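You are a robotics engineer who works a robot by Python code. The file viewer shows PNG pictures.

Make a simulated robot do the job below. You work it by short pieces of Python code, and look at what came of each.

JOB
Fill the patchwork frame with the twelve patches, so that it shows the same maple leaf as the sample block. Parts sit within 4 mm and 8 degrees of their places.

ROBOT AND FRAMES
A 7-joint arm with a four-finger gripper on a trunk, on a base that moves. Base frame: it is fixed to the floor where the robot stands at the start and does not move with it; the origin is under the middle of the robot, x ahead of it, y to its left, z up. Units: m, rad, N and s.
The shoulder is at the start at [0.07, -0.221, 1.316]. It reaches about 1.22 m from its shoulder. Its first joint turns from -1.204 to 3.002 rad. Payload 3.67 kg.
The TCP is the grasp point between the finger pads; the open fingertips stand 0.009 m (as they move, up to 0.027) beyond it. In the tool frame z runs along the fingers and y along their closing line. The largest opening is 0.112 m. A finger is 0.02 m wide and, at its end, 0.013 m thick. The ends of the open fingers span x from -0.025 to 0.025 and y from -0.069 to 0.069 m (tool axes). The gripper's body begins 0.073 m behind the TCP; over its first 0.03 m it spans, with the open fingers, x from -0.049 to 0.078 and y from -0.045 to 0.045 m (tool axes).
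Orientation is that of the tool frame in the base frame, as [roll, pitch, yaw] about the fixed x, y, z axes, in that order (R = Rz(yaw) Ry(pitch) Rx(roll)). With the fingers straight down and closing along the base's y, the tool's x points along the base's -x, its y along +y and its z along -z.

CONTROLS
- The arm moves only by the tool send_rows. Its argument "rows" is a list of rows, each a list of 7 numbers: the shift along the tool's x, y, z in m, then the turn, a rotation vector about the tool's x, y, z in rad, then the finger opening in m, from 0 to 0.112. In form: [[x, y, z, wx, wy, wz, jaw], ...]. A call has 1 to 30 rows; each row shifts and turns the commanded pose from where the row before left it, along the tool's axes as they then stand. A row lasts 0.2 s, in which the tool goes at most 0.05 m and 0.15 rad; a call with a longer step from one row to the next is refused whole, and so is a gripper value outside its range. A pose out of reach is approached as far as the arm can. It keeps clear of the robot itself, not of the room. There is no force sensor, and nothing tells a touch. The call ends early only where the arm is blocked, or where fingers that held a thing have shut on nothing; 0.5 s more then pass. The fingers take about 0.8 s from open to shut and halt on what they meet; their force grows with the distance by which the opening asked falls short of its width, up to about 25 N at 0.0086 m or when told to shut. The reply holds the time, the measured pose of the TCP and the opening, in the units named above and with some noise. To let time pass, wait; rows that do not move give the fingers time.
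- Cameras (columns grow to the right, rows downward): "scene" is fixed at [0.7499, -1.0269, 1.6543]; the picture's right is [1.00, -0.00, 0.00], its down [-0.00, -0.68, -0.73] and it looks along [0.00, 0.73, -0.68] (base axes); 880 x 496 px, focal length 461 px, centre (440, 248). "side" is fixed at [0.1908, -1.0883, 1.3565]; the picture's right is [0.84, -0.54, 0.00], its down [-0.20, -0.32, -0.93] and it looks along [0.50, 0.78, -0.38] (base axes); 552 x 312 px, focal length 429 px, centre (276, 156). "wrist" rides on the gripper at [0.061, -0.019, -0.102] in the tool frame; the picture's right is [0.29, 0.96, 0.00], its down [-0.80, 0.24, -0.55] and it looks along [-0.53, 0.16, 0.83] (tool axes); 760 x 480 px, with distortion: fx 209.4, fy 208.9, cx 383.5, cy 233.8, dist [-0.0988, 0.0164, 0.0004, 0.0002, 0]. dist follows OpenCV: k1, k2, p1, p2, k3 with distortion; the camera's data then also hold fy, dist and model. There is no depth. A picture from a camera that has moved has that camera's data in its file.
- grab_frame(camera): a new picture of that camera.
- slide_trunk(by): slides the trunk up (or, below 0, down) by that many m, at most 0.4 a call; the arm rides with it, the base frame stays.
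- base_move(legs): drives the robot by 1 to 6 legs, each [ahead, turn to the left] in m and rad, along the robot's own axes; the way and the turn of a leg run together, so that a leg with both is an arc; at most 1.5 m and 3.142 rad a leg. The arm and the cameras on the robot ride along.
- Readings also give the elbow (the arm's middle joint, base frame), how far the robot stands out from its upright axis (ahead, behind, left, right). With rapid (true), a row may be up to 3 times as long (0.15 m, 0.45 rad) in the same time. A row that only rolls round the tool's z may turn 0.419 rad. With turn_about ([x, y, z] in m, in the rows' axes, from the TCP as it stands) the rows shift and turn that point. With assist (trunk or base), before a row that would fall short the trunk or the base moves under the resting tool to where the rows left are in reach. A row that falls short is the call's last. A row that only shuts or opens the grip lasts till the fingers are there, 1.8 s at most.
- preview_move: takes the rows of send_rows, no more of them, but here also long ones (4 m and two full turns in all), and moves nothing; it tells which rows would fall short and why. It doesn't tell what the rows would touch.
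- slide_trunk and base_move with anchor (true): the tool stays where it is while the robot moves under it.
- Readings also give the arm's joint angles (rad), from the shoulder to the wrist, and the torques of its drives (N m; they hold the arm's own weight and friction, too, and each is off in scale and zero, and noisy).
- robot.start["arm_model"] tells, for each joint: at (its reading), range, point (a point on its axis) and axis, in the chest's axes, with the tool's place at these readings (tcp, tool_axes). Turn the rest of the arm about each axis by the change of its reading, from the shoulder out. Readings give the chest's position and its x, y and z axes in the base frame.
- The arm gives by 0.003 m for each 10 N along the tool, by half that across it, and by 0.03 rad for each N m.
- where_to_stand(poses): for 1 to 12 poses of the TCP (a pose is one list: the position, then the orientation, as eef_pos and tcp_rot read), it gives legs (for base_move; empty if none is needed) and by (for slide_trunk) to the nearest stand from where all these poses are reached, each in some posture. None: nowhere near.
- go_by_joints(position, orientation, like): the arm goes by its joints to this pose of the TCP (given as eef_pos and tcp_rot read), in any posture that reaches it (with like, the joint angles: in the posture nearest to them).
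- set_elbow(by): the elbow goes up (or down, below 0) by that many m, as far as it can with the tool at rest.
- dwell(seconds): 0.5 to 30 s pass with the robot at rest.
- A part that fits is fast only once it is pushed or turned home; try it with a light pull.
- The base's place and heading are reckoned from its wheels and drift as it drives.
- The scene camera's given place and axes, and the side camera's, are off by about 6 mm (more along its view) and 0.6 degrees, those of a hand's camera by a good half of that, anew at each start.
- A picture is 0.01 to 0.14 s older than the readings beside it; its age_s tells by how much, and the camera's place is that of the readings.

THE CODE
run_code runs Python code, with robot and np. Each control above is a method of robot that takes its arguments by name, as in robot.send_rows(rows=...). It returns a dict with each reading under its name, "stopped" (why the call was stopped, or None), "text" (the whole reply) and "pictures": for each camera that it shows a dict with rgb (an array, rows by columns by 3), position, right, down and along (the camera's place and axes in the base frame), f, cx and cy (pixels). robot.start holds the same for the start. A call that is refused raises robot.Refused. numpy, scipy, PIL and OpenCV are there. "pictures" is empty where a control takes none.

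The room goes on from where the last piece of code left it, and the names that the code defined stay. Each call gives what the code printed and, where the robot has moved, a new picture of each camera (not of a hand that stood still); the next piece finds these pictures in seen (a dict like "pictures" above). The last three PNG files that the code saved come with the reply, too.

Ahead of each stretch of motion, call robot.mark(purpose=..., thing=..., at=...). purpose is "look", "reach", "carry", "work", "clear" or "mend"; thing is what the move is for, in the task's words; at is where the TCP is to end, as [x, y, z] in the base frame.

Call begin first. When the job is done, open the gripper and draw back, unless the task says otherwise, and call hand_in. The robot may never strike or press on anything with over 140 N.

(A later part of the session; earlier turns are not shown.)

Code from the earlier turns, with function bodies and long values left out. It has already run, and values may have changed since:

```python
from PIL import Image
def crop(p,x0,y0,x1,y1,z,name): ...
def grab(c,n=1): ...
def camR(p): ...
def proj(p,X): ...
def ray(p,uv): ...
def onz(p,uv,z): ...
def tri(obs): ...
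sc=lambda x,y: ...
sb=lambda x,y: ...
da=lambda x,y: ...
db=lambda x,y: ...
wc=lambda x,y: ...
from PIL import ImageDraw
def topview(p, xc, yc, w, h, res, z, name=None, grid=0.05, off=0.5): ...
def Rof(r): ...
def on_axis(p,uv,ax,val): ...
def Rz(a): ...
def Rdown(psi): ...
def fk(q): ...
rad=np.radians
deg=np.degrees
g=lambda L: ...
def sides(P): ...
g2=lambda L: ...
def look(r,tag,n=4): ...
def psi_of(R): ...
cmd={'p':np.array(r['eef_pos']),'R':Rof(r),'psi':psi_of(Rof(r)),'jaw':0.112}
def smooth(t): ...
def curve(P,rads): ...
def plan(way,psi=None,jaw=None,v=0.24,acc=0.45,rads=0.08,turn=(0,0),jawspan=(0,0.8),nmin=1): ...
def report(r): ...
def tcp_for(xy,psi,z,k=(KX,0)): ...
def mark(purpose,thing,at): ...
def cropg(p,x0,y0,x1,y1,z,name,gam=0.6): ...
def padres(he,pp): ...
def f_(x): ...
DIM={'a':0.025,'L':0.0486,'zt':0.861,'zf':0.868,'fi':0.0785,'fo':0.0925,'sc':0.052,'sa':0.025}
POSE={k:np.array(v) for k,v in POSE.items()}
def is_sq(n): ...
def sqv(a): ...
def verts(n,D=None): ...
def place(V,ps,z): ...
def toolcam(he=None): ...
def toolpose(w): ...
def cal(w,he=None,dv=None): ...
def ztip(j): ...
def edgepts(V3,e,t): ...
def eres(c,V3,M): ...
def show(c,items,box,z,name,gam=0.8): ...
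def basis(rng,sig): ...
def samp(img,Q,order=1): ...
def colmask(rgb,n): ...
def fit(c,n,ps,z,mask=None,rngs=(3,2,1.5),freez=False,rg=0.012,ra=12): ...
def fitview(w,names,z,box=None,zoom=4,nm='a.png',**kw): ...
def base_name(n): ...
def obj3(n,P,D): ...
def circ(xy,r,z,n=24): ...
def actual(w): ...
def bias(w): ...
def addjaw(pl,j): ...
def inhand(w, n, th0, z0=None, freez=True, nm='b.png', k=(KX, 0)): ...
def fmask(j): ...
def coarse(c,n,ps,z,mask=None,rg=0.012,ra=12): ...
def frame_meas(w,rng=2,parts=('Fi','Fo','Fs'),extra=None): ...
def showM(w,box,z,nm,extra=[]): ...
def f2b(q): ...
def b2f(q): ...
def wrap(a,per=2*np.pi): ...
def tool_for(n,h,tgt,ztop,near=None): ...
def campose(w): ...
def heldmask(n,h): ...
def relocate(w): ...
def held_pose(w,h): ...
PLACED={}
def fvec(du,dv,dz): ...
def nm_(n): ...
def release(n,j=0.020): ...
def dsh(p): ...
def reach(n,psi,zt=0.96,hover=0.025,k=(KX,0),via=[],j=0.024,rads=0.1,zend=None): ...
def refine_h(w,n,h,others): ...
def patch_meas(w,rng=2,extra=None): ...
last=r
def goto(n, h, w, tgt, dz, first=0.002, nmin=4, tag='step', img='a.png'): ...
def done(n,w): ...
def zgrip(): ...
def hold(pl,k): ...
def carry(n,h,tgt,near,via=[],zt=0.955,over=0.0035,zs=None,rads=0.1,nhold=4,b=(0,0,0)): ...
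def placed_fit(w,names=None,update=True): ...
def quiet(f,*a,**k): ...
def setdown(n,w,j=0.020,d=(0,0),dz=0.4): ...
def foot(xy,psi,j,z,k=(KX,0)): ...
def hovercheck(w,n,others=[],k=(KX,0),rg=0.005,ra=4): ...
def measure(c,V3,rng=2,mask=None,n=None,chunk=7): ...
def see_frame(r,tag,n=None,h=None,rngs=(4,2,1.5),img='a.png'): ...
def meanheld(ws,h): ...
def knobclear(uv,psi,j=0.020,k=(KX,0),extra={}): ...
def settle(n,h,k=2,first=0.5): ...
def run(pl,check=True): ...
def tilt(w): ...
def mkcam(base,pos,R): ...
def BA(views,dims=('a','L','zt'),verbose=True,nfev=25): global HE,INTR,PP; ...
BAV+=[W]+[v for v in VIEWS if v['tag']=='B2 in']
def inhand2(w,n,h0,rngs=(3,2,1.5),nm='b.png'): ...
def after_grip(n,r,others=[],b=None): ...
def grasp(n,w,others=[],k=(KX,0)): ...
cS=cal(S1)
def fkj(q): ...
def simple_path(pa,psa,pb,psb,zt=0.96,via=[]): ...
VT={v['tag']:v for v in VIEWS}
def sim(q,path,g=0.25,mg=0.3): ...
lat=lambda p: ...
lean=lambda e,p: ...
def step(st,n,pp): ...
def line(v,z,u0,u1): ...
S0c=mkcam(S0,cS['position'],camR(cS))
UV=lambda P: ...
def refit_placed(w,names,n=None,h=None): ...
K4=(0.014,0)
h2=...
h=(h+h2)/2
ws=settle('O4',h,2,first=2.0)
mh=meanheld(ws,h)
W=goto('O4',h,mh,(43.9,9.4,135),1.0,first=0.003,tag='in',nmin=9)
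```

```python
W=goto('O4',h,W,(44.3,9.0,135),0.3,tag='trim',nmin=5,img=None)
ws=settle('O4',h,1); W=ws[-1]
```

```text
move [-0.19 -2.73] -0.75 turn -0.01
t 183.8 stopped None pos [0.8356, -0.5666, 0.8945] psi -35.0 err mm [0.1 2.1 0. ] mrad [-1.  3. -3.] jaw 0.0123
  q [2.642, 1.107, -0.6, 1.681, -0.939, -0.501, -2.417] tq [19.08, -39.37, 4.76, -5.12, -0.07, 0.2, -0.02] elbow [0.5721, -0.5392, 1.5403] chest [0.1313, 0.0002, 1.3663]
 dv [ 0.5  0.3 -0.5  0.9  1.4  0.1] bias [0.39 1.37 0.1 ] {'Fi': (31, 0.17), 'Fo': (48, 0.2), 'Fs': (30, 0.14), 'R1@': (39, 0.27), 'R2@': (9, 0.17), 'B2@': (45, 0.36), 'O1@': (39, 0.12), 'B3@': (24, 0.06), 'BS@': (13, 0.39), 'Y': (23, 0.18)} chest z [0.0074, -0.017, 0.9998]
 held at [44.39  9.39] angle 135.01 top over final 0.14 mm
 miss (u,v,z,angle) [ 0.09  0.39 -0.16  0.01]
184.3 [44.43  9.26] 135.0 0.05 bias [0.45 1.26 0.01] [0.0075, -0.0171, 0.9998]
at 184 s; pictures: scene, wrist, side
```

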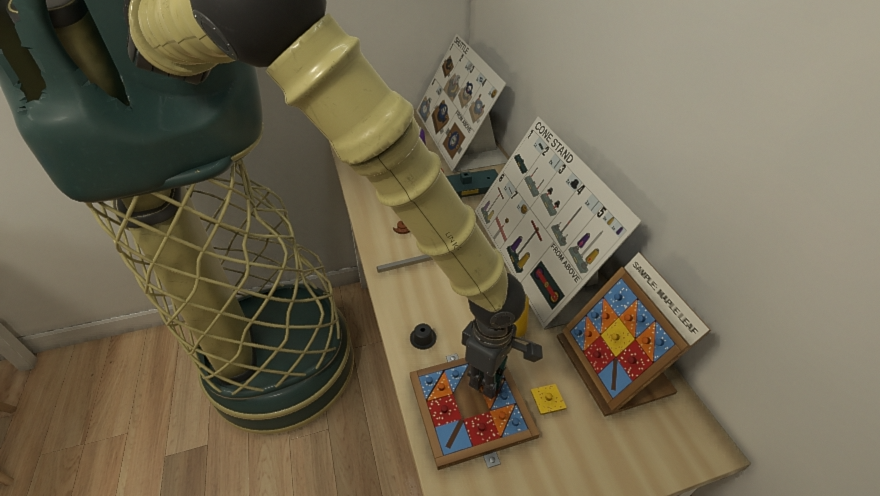

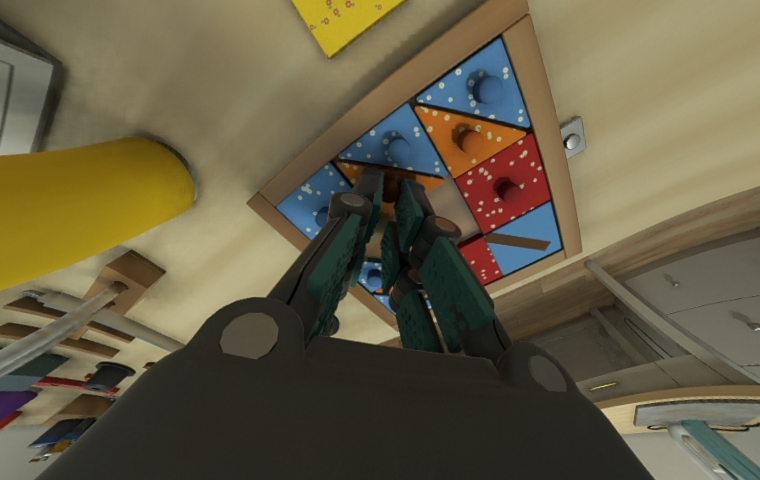

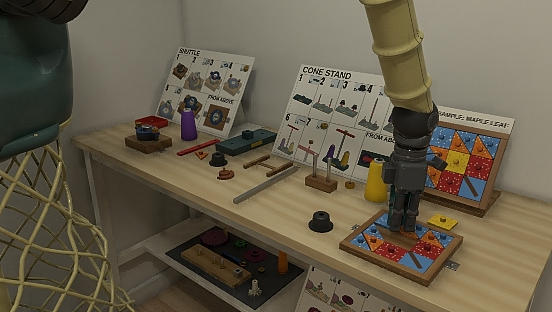

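```python
BAV.append(W)
setdown('O4',W,j=0.018)
K3=(0.0135,0); print(knobclear((9.3,44.2),rad(-208),j=0.018,k=K3))
W=reach('O3',POSE['O3'][2]-np.pi,zt=0.97,hover=0.035,rads=0.07,k=K3)
hovercheck(W,'O3',[],rg=0.005,ra=4,k=K3); print(bias(W)*1e3,tilt(W))
w=VT['R2 hover']; show(cal(VT['stand']),foot(POSE['O3'],cmd['psi'],0.024,0.856,K3),(440,160,600,280),7,'c.png')
show(S0c,foot(POSE['O3'],cmd['psi'],0.024,0.853,K3),(380,155,470,220),12,'b.png')
```

```text
t 185.1 stopped None pos [0.8351, -0.5667, 0.8943] psi -35.0 err mm [-0.4  2.  -0.2] mrad [ 0.  5. -4.] jaw 0.0184
  q [2.646, 1.108, -0.602, 1.681, -0.937, -0.501, -2.419] tq [18.92, -40.52, 5.38, -3.72, 0.08, 0.1, 0.13] elbow [0.5759, -0.5386, 1.5384] chest [0.1314, -0.0001, 1.3664]
{'O4': 5.7, 'B4': 8.4, 'BS': 9.6}
28 rows 0.4794348107728491
t 191.9 stopped None pos [0.6756, 0.0855, 0.9223] psi -186.0 err mm [1.9 1.6 0.8] mrad [ 3. -1. -4.] jaw 0.0231
  q [2.161, -0.065, 0.099, 2.206, 0.737, 0.066, -0.119] tq [39.11, 2.45, -1.12, 1.34, 0.08, 0.07, 0.08] elbow [0.6727, 0.0579, 1.6211] chest [0.1227, 0.0253, 1.3651]
 chest z [0.0004, -0.0004, 1.0] [4.014, -4.363]
O3 hover O3 [ 0.6594  0.0864 -0.106   0.8573] -6.1 0.08 [ 7 12  2]
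dv [ 0.9397 -0.9037 -0.3613 -0.6618 -0.1036  1.1548]
O3 hover O3 [ 0.6602  0.0853 -0.1051  0.8573] -6.0 0.09 [ 7 12  2]
height by size: 0.01 mm
[ 1.7833  1.088  -0.37  ] [ 3.1314 -0.5338 -2.1875]
at 192 s; pictures: scene, wrist, side, a.png, c.png, b.png
```

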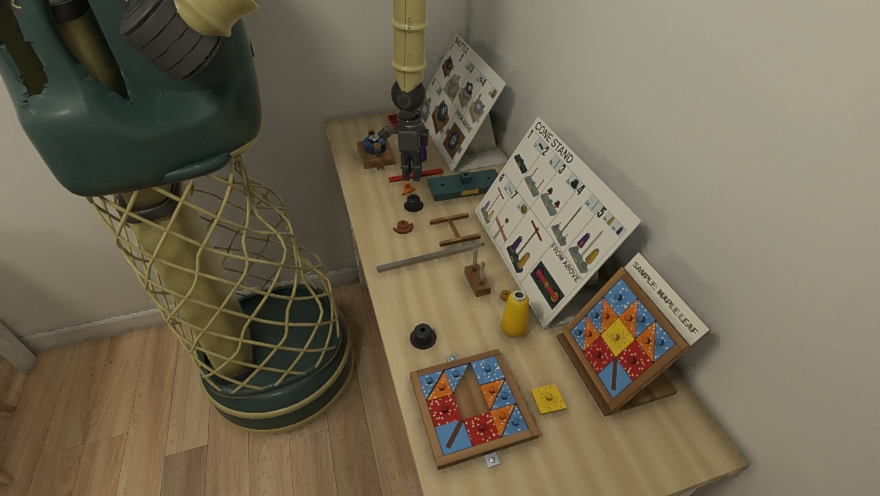

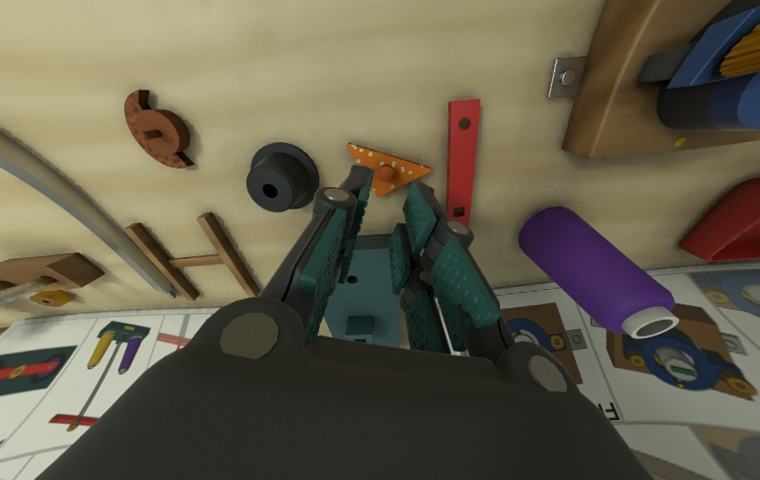

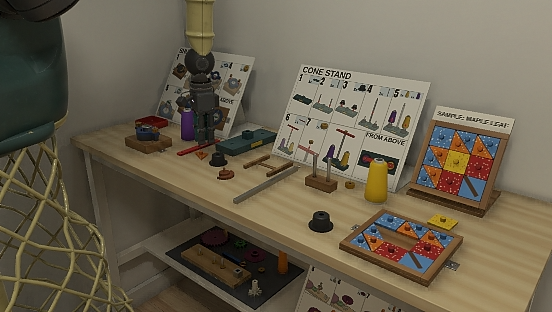

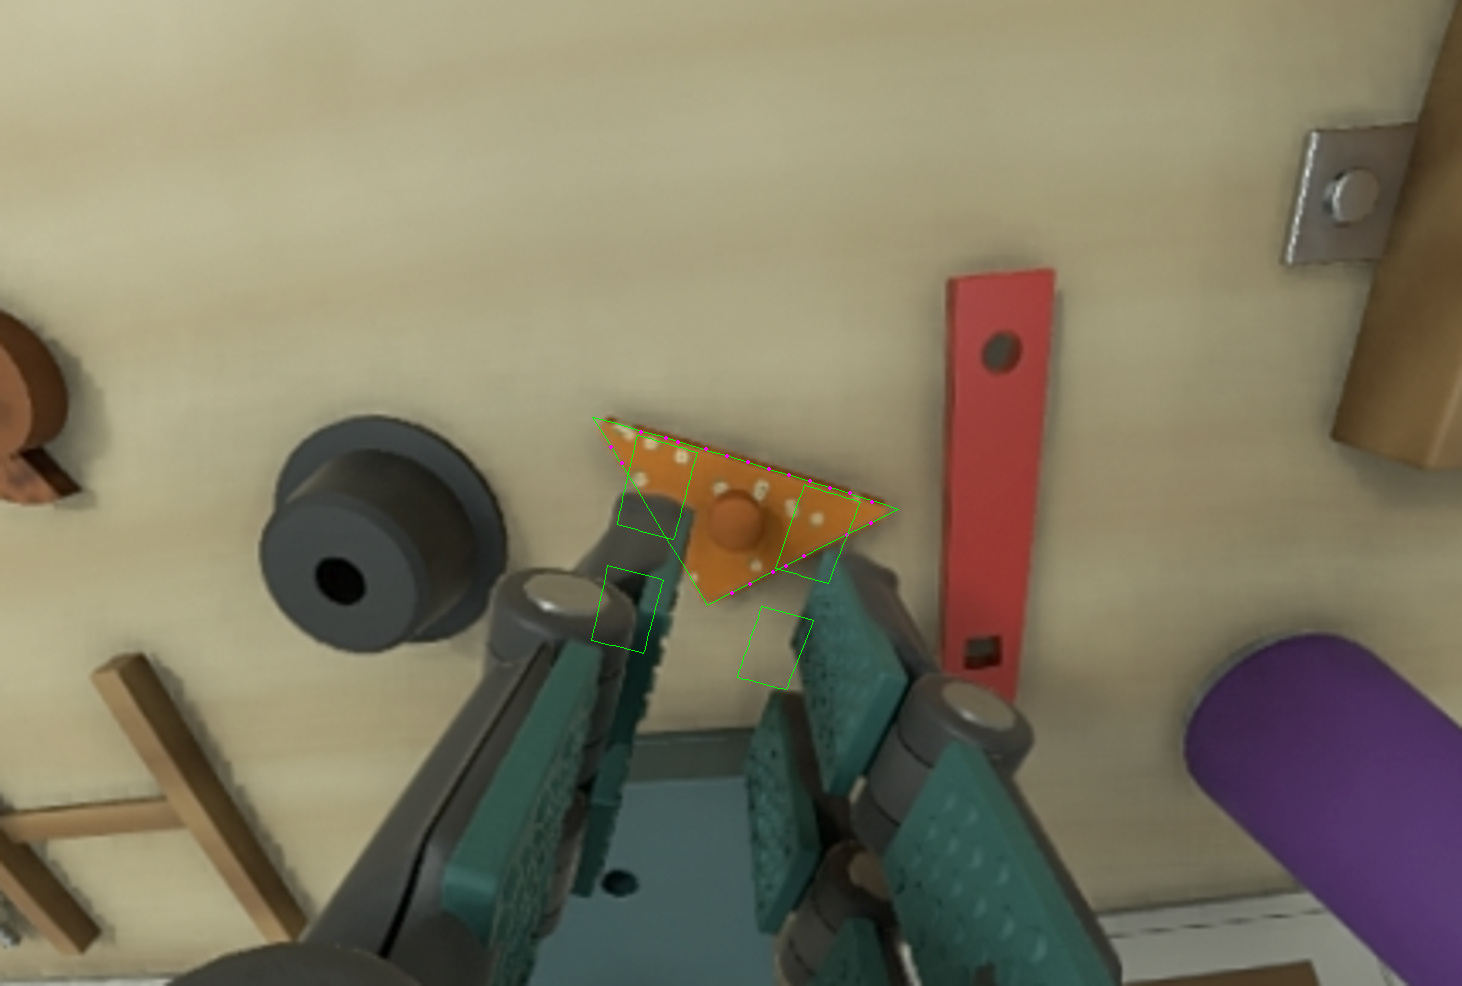

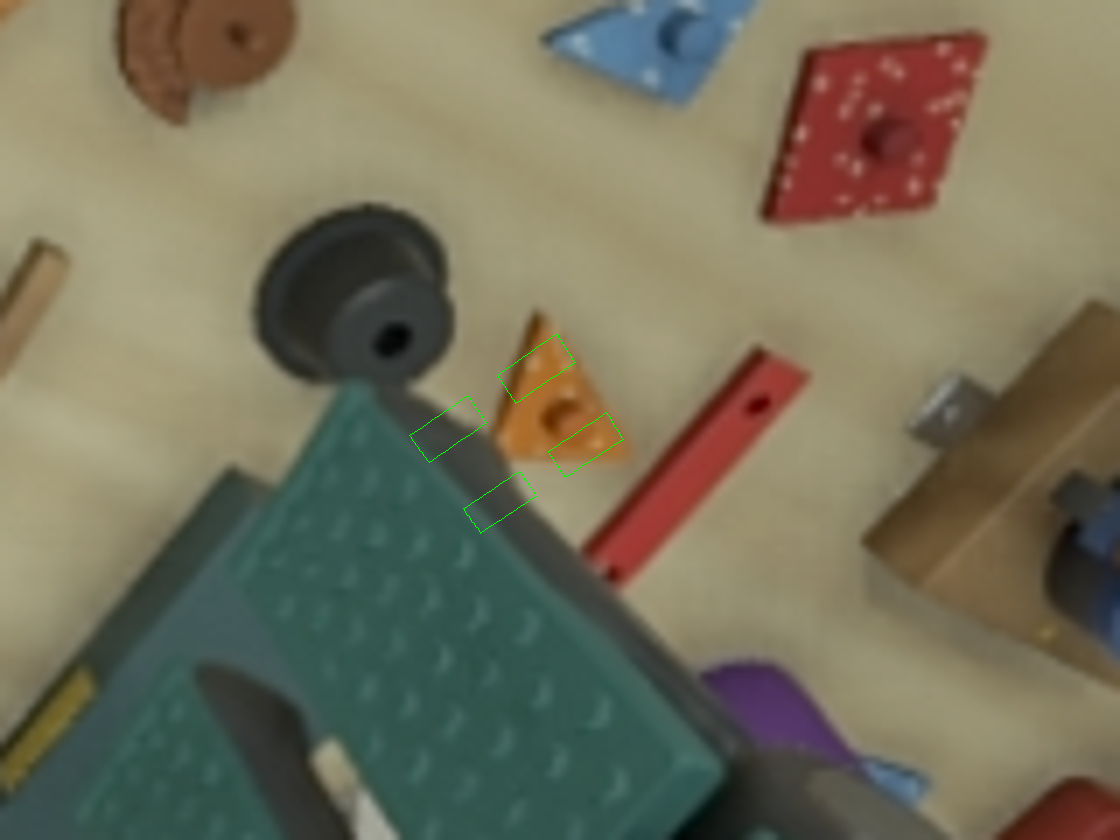

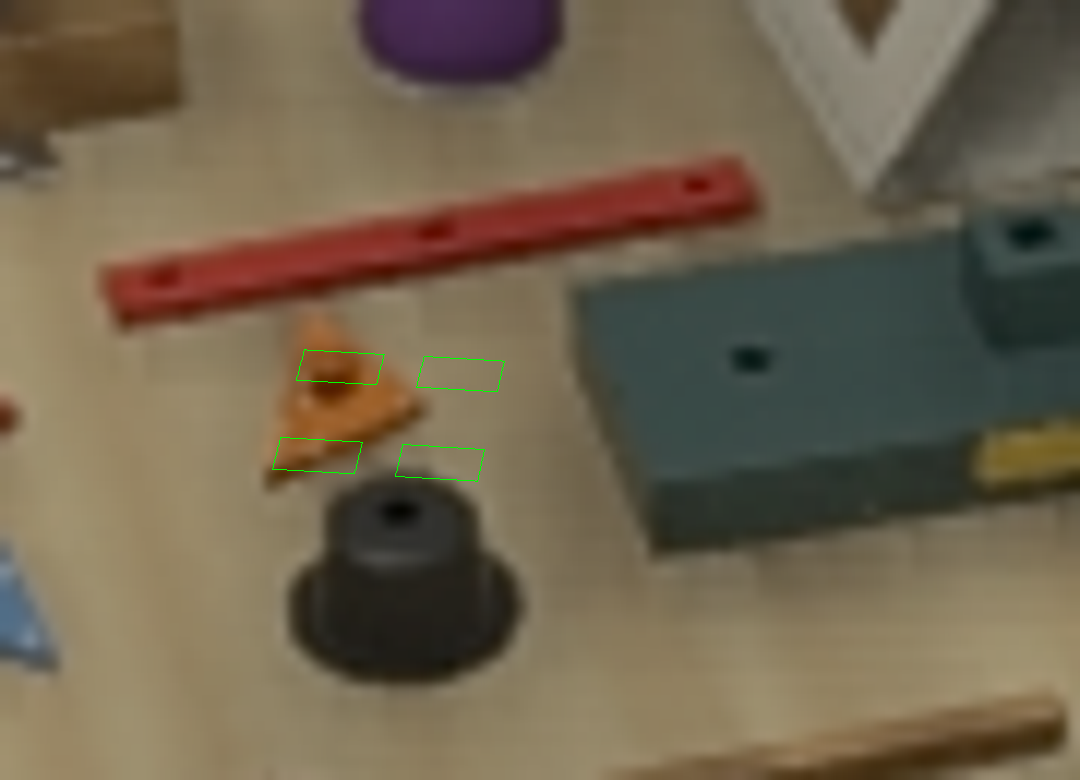

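```python
s=grab('scene',3); Image.fromarray(s['rgb']).resize((1760,992),Image.LANCZOS).save('b.png')
w_=grab('wrist',2); Image.fromarray(w_['rgb']).resize((1520,960),Image.LANCZOS).save('c.png')
```

```text
at 192 s; pictures: b.png, c.png
```

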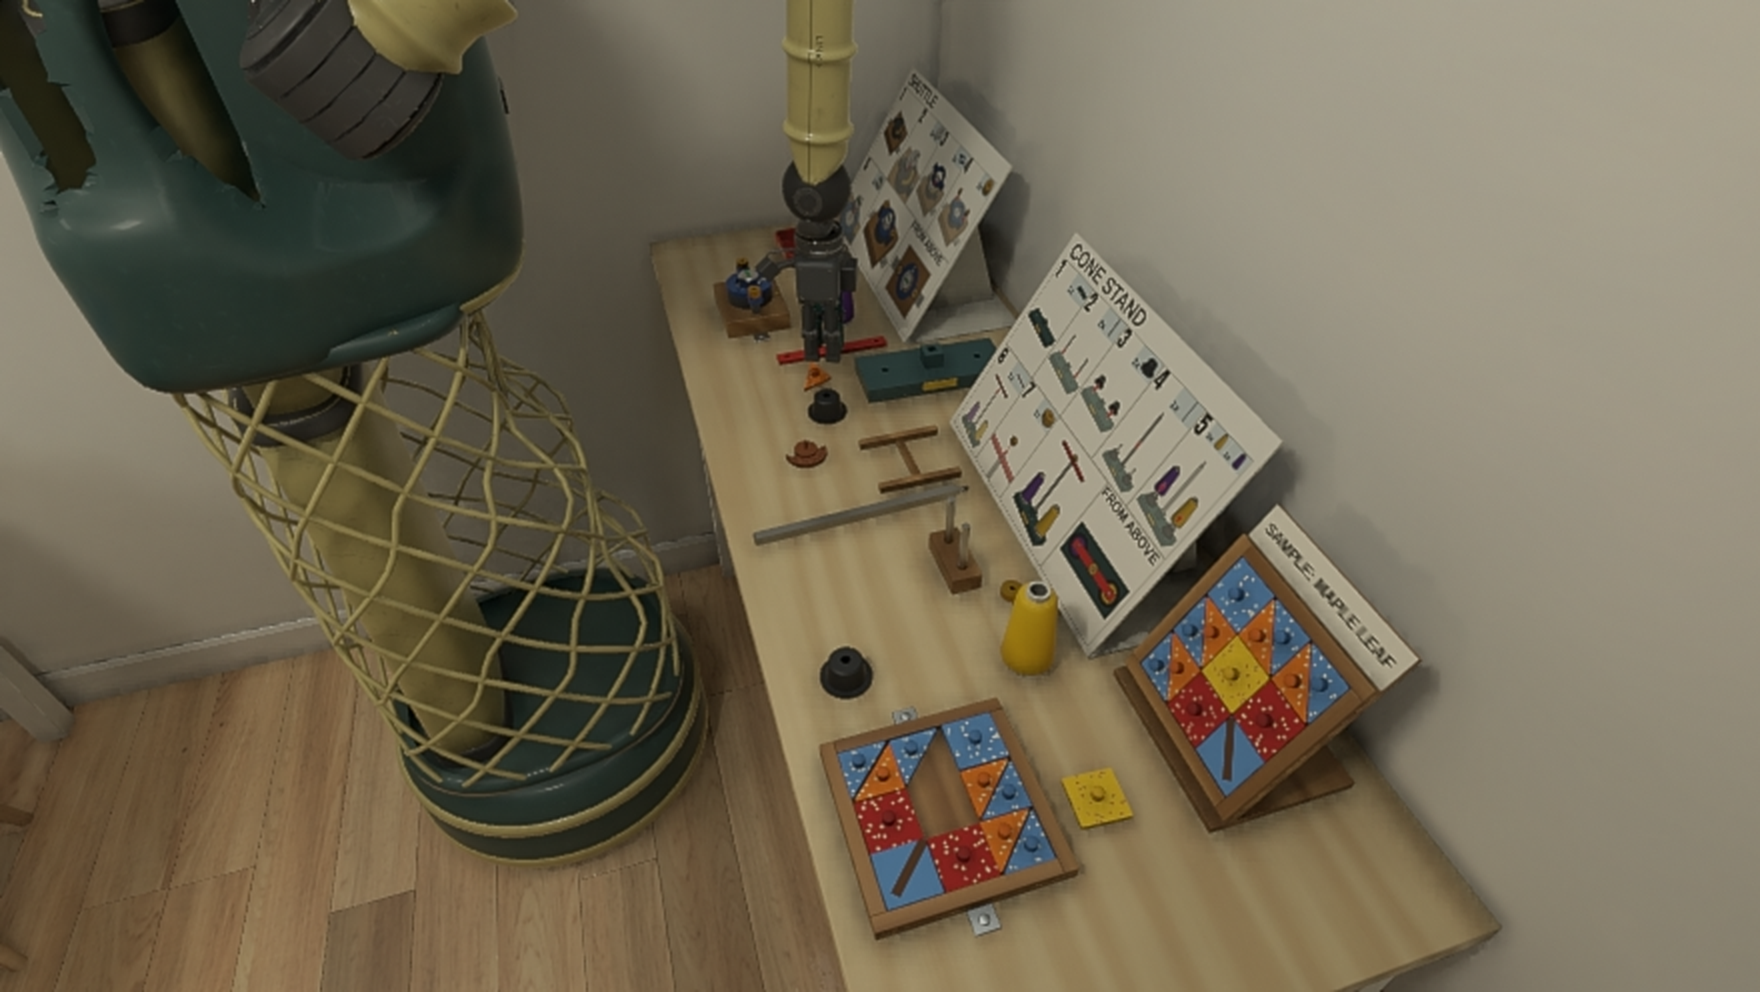

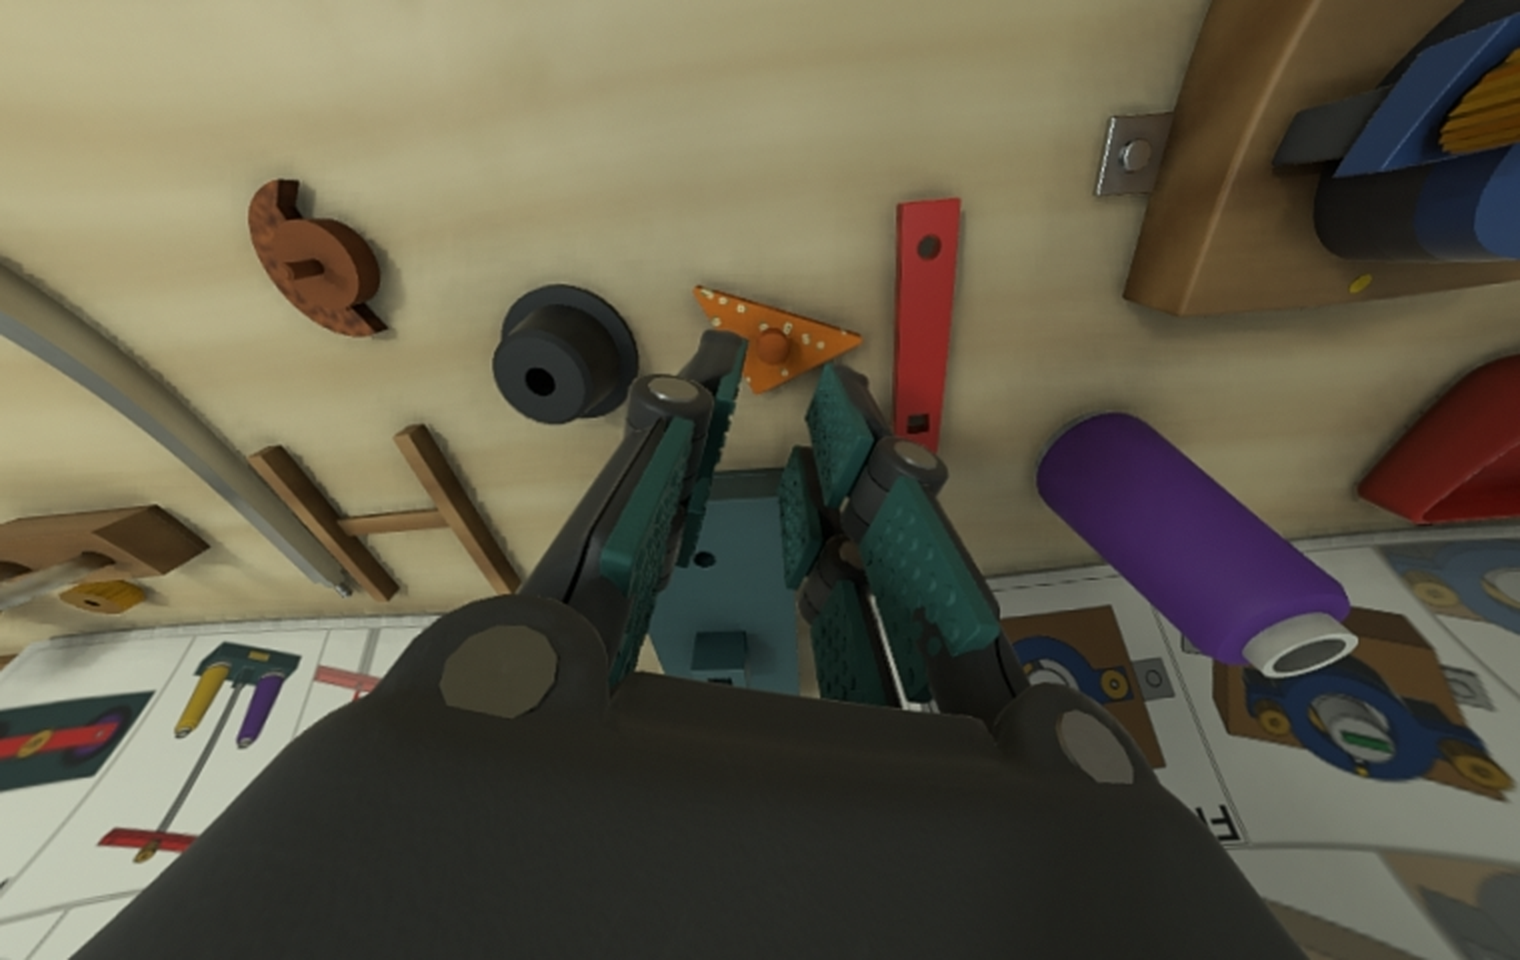

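```python
Wg,h=grasp('O3',W,k=K3)
print(last['text'])
```

```text
bias [ 1.7833  1.088  -0.37  ]
t 194.3 stopped None pos [0.6725, 0.0843, 0.8877] psi -186.0 err mm [0.6 1.5 0.8] mrad [ 4. -0. -4.] jaw 0.0119
  q [2.082, -0.03, 0.117, 2.175, 0.752, 0.124, -0.155] tq [40.41, 0.97, -0.67, 2.28, 0.17, 0.09, 0.18] elbow [0.699, 0.0494, 1.5907] chest [0.1225, 0.0257, 1.365]
knob was at [ 13.019    0.1684 -29.3503] bias [ 1.3329  1.1651 -0.2303]
in hand O3 [ 12.75   0.17 -29.21] -180.03 expected [ 13.02   0.   -29.35] -179.81 0.2 [3 4 3]
time_s: 194.3
eef_pos: [0.6725, 0.0843, 0.8877]
tcp_rot: [3.138, 0.0, 3.033]
grip_width: 0.0119
joint angles: [2.082, -0.03, 0.117, 2.175, 0.752, 0.124, -0.155]
joint torques: [40.41, 0.97, -0.67, 2.28, 0.17, 0.09, 0.18]
elbow: [0.699, 0.0494, 1.5907]
joints allow a turn about the tool's z of: [4.189, -4.014]
trunk travel left (down, up): [-0.813, 0.027]
robot x, y, heading: [0.1226, 0.0226, 0.403]
stands out: [0.628, 0.28, 0.3, 0.3]
chest position: [0.1225, 0.0257, 1.365]
chest axes: [[0.9208, 0.3901, -0.0002], [-0.3901, 0.9208, 0.0002], [0.0002, -0.0001, 1.0]]
at 194 s; pictures: scene, wrist, side, b.png
```

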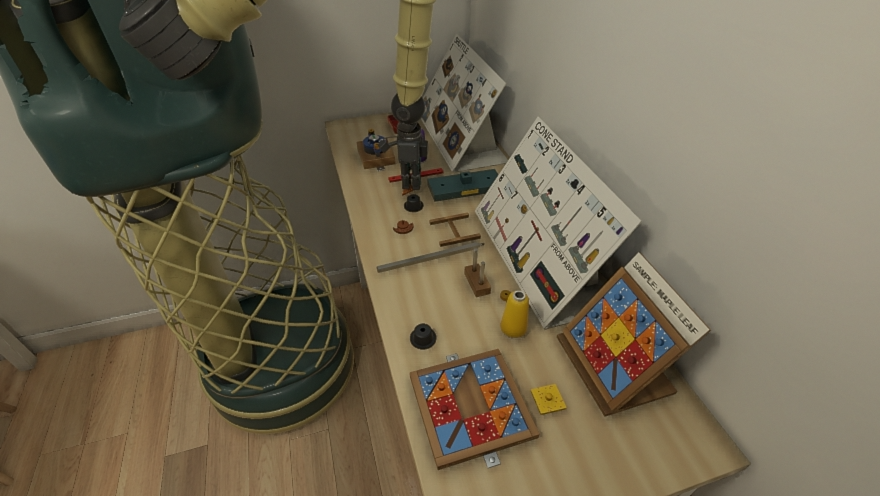

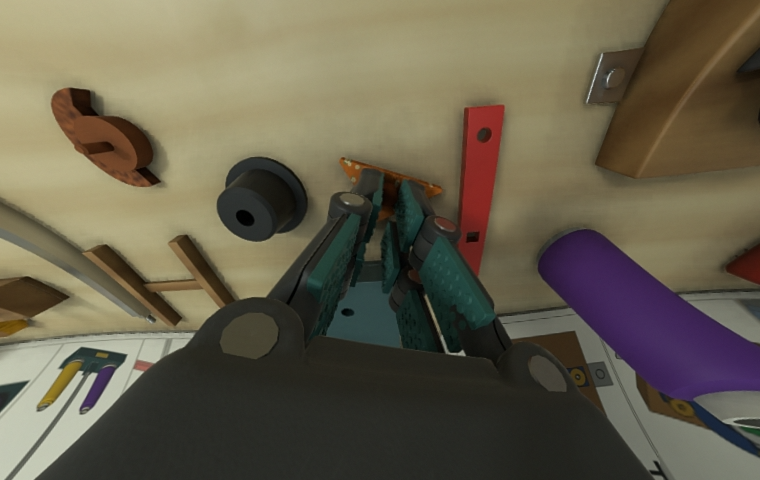

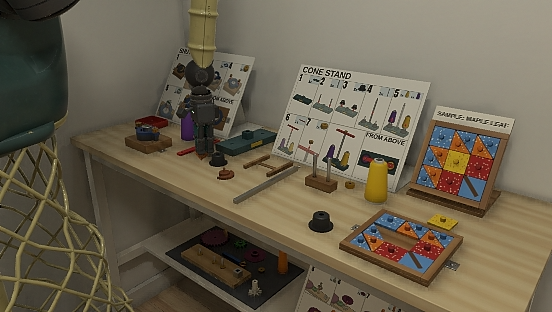

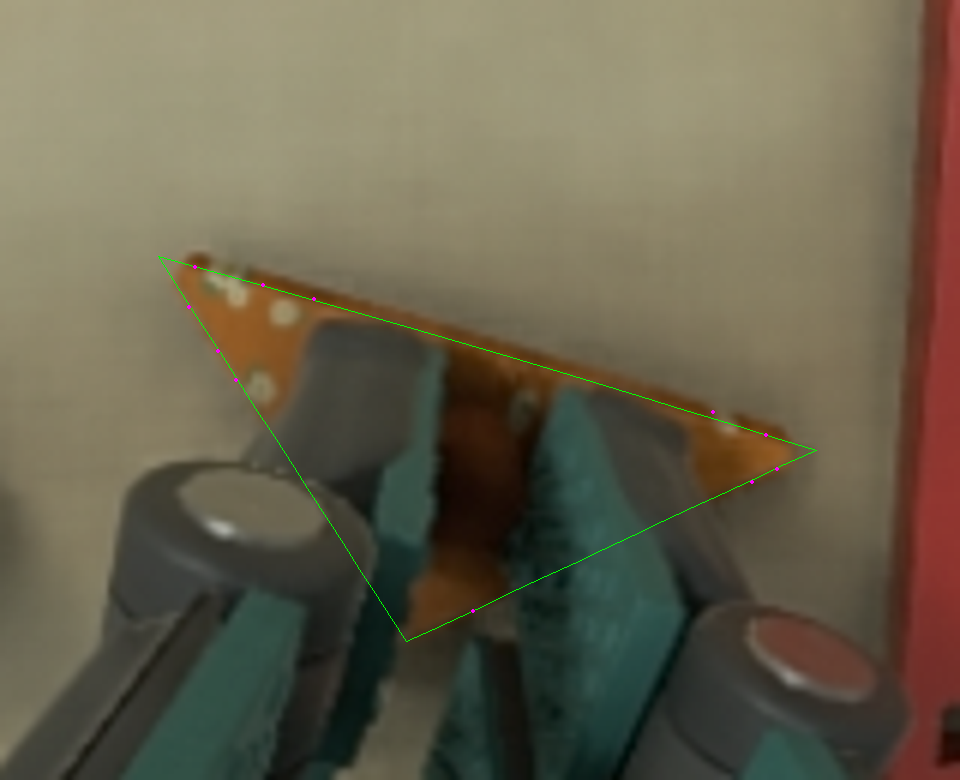

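```python
def ray2z(c,uv,z):
    d=camR(c)@np.array([(uv[0]-c['cx'])/c['f'],(uv[1]-c['cy'])/c['f'],1.0]); return np.array(c['position'])+d*(z-c['position'][2])/d[2]
A_=ray2z(cS,(325,122),0.8523); B_=ray2z(cS,(422,495),0.8523); t_=(B_-A_)[:2]; t_/=np.linalg.norm(t_)
dedge=abs(np.cross(t_,np.array([0.1226,0.0226])-A_[:2])); print(A_,B_,'base axis to table edge',dedge)
assert dedge>0.33
TG3=(9.2,43.8,-45)
tg,psi=tool_for('O3',h,[TG3[0]*1e-3,TG3[1]*1e-3,rad(TG3[2])],DIM['zp'],rad(-208)); print(tg,deg(psi))
mark('carry',nm_('O3'),tg)
r=run(plan([np.r_[cmd['p'][:2],0.96]],acc=0.3))
Wl=look(r,'O3 lifted'); h1=inhand2(Wl,'O3',h,nm=None)
assert 0.011<r['grip_width']<0.0135 and np.abs(h1-h)[[0,1,3]].max()<0.0015
POSE0={k:np.array(v) for k,v in POSE.items()}; cmd0=dict(cmd); r0=r
r=robot.base_move(legs=[[0.0,-0.5]]); last=r; print(r['text'])
```

```text
[0.343  0.4999 0.8523] [ 0.7214 -0.7519  0.8523] base axis to table edge 0.34906889848581363
[ 0.8154 -0.5592  0.8944] -207.99495142583731
t 195.7 stopped None pos [0.6729, 0.0842, 0.9594] psi -186.0 err mm [ 1.   1.4 -0.6] mrad [ 4. -0. -4.] jaw 0.0119
  q [2.25, -0.096, 0.086, 2.246, 0.773, 0.003, -0.134] tq [38.08, 3.22, -1.66, 0.14, 0.27, 0.1, 0.06] elbow [0.6428, 0.0616, 1.6636] chest [0.1225, 0.0254, 1.3649]
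in hand O3 [ 12.99   0.63 -29.1 ] -181.0 expected [ 12.75   0.17 -29.21] -180.03 0.35 [2 2 3]
time_s: 197.7
eef_pos: [0.6339, -0.1865, 0.9585]
tcp_rot: [3.138, 0.0, 2.536]
grip_width: 0.0119
joint angles: [2.248, -0.096, 0.086, 2.246, 0.771, 0.005, -0.134]
joint torques: [38.26, 4.01, -2.26, 0.14, 0.19, -0.02, 0.02]
elbow: [0.5992, -0.1906, 1.6637]
trunk travel left (down, up): [-0.813, 0.027]
robot x, y, heading: [0.1166, 0.0235, -0.097]
stands out: [0.597, 0.28, 0.3, 0.3]
chest position: [0.1226, 0.0258, 1.365]
chest axes: [[0.9953, -0.0968, -0.0004], [0.0968, 0.9953, -0.0003], [0.0004, 0.0002, 1.0]]
at 198 s; pictures: scene, wrist, side
```

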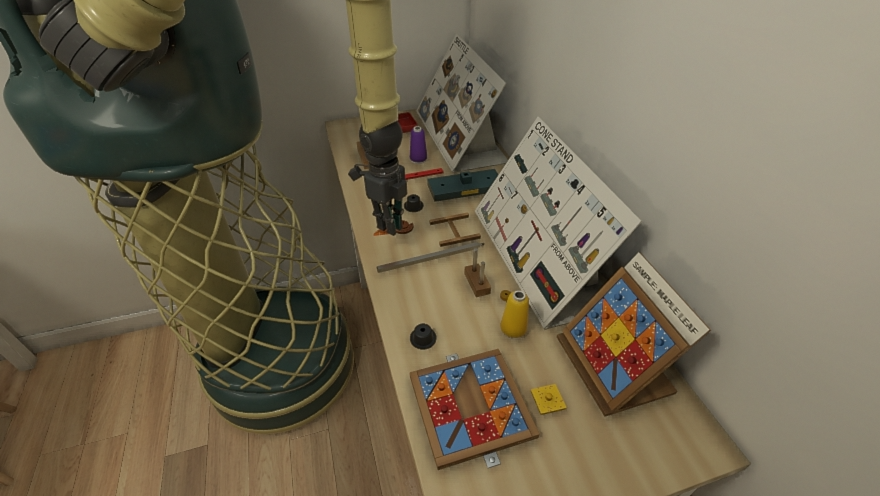

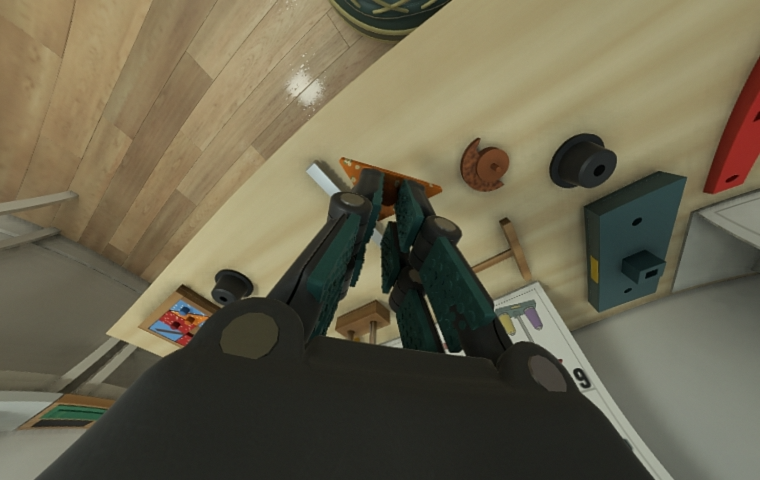

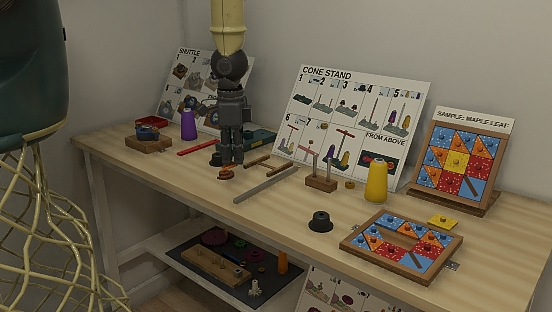

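```python
def chestT(r):
    a=np.array(r['chest axes']); return np.array(r['chest position']),np.arctan2(a[0,1]-a[1,0],a[0,0]+a[1,1])
c0,a0=chestT(r0); c1,a1=chestT(r); da=a1-a0; print(da)
cmd['p']=c1+Rz(da)@(cmd0['p']-c0); cmd['p'][2]=cmd0['p'][2]; cmd['psi']=cmd0['psi']+da; cmd['R']=Rz(da)@cmd0['R']
SH=c1+Rz(a1)@np.array([0.07,-0.221,0]); print(cmd,SH, np.array(r['eef_pos'])-cmd['p'])
Wb=look(r,'after turn')
I0=topview(cal(Wl),0.70,-0.05,0.4,0.3,0.0005,0.8573,grid=0.05); I1=topview(cal(Wb),0.70,-0.05,0.4,0.3,0.0005,0.8573,grid=0.05)
I=Image.new('RGB',(800,1200)); I.paste(I0,(0,0)); I.paste(I1,(0,600)); I.save('a.png')
c=cal(Wb); box=(120,255,260,365); Z=9
I=Image.fromarray(Wb['rgb']).crop(box).resize(((box[2]-box[0])*Z,(box[3]-box[1])*Z),Image.LANCZOS); d=ImageDraw.Draw(I)
for n in ['Fi','Fo','R2@','B1@']:
    V=obj3(n,POSE,DIM); P=np.concatenate([np.linspace(V[i],V[(i+1)%len(V)],12) for i in range(len(V))]); uv=(proj(c,P)-box[:2])*Z
    d.line([tuple(a) for a in uv],fill=(0,255,0))
I.save('b.png')
```

```text
-0.49758957402934406
{'p': array([ 0.6328, -0.186 ,  0.96  ]), 'R': array([[-0.8239,  0.5668,  0.    ],
       [ 0.5668,  0.8239,  0.    ],
       [ 0.    ,  0.    , -1.    ]]), 'psi': np.float64(-3.7441581903814467), 'jaw': 0.007} [ 0.1709 -0.2009  1.365 ] [ 0.0011 -0.0005 -0.0015]
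at 198 s; pictures: a.png, b.png
```

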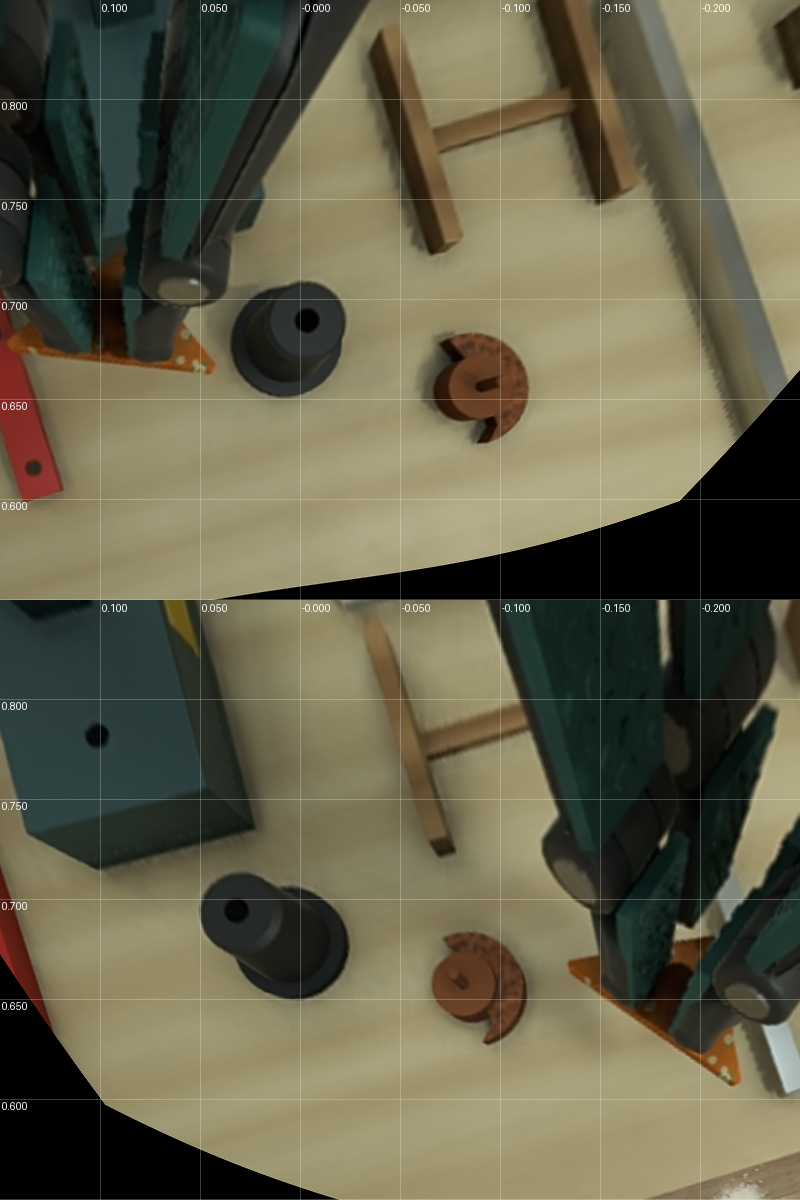

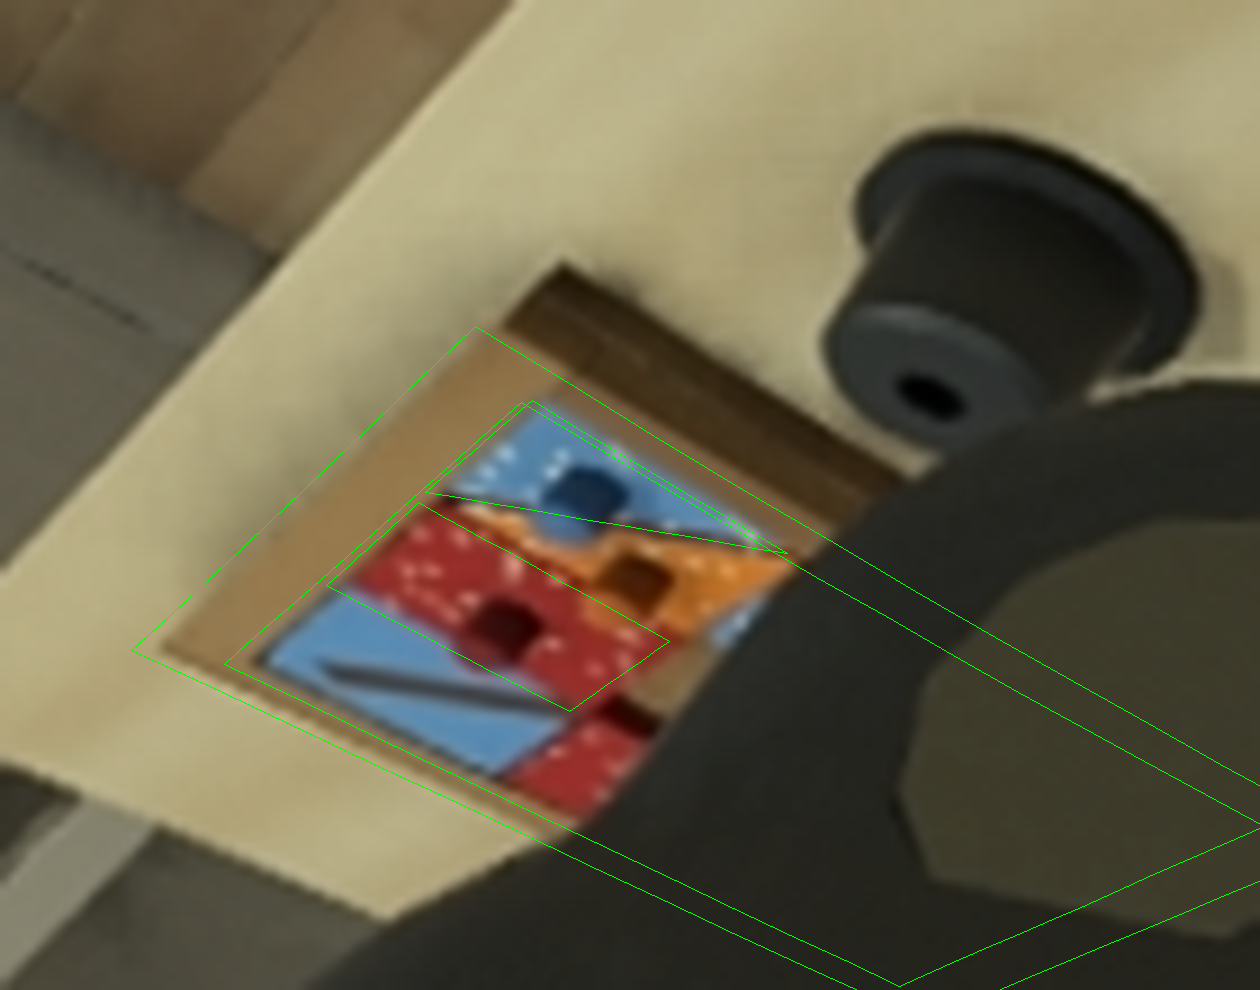

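```python
hb=inhand2(Wb,'O3',h,nm=None)
tg,psi=tool_for('O3',h,[TG3[0]*1e-3,TG3[1]*1e-3,rad(TG3[2])],DIM['zf']+0.005+0.012,rad(-208))
pl=plan([np.r_[tg[:2],0.96],tg],psi,rads=0.1,turn=(0.0,0.02),acc=0.3); print(len(pl[0]),'rows',tg,deg(psi))
r=run(hold(pl,3)); print(r['chest axes'])
W=look(r,'O3 over'); c=cal(W); m=fmask(W['jaw'])|heldmask('O3',h)
box=(200,20,600,330); Z=3.6
I=Image.fromarray(W['rgb']).crop(box).resize((int((box[2]-box[0])*Z),int((box[3]-box[1])*Z)),Image.LANCZOS); d=ImageDraw.Draw(I)
for n in ['Fi','Fo','Y']+[k+'@' for k in PLACED]:
    V=obj3(n,POSE,DIM); P=np.concatenate([np.linspace(V[i],V[(i+1)%len(V)],12) for i in range(len(V))]); uv=(proj(c,P)-box[:2])*Z
    d.line([tuple(a) for a in uv],fill=(0,255,0))
I.save('a.png')
```

```text
in hand O3 [ 12.99   0.22 -29.2 ] -179.86 expected [ 12.75   0.17 -29.21] -180.03 0.21 [4 3 3]
14 rows [ 0.8154 -0.5592  0.9126] -207.99495142583731
t 201.7 stopped None pos [0.8156, -0.5597, 0.9111] psi -208.0 err mm [ 0.2 -0.5 -1.5] mrad [ 1. -6.  0.] jaw 0.0119
  q [1.984, 0.22, -0.339, 1.525, 0.48, -0.504, -0.37] tq [48.98, -7.13, -5.49, -7.62, 0.21, 0.02, -0.04] elbow [0.6311, -0.3744, 1.5373] chest [0.1216, 0.024, 1.3665]
[[0.9954, -0.0959, -0.0003], [0.0959, 0.9954, 0.0006], [0.0002, -0.0006, 1.0]]
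at 202 s; pictures: scene, wrist, side, a.png
```

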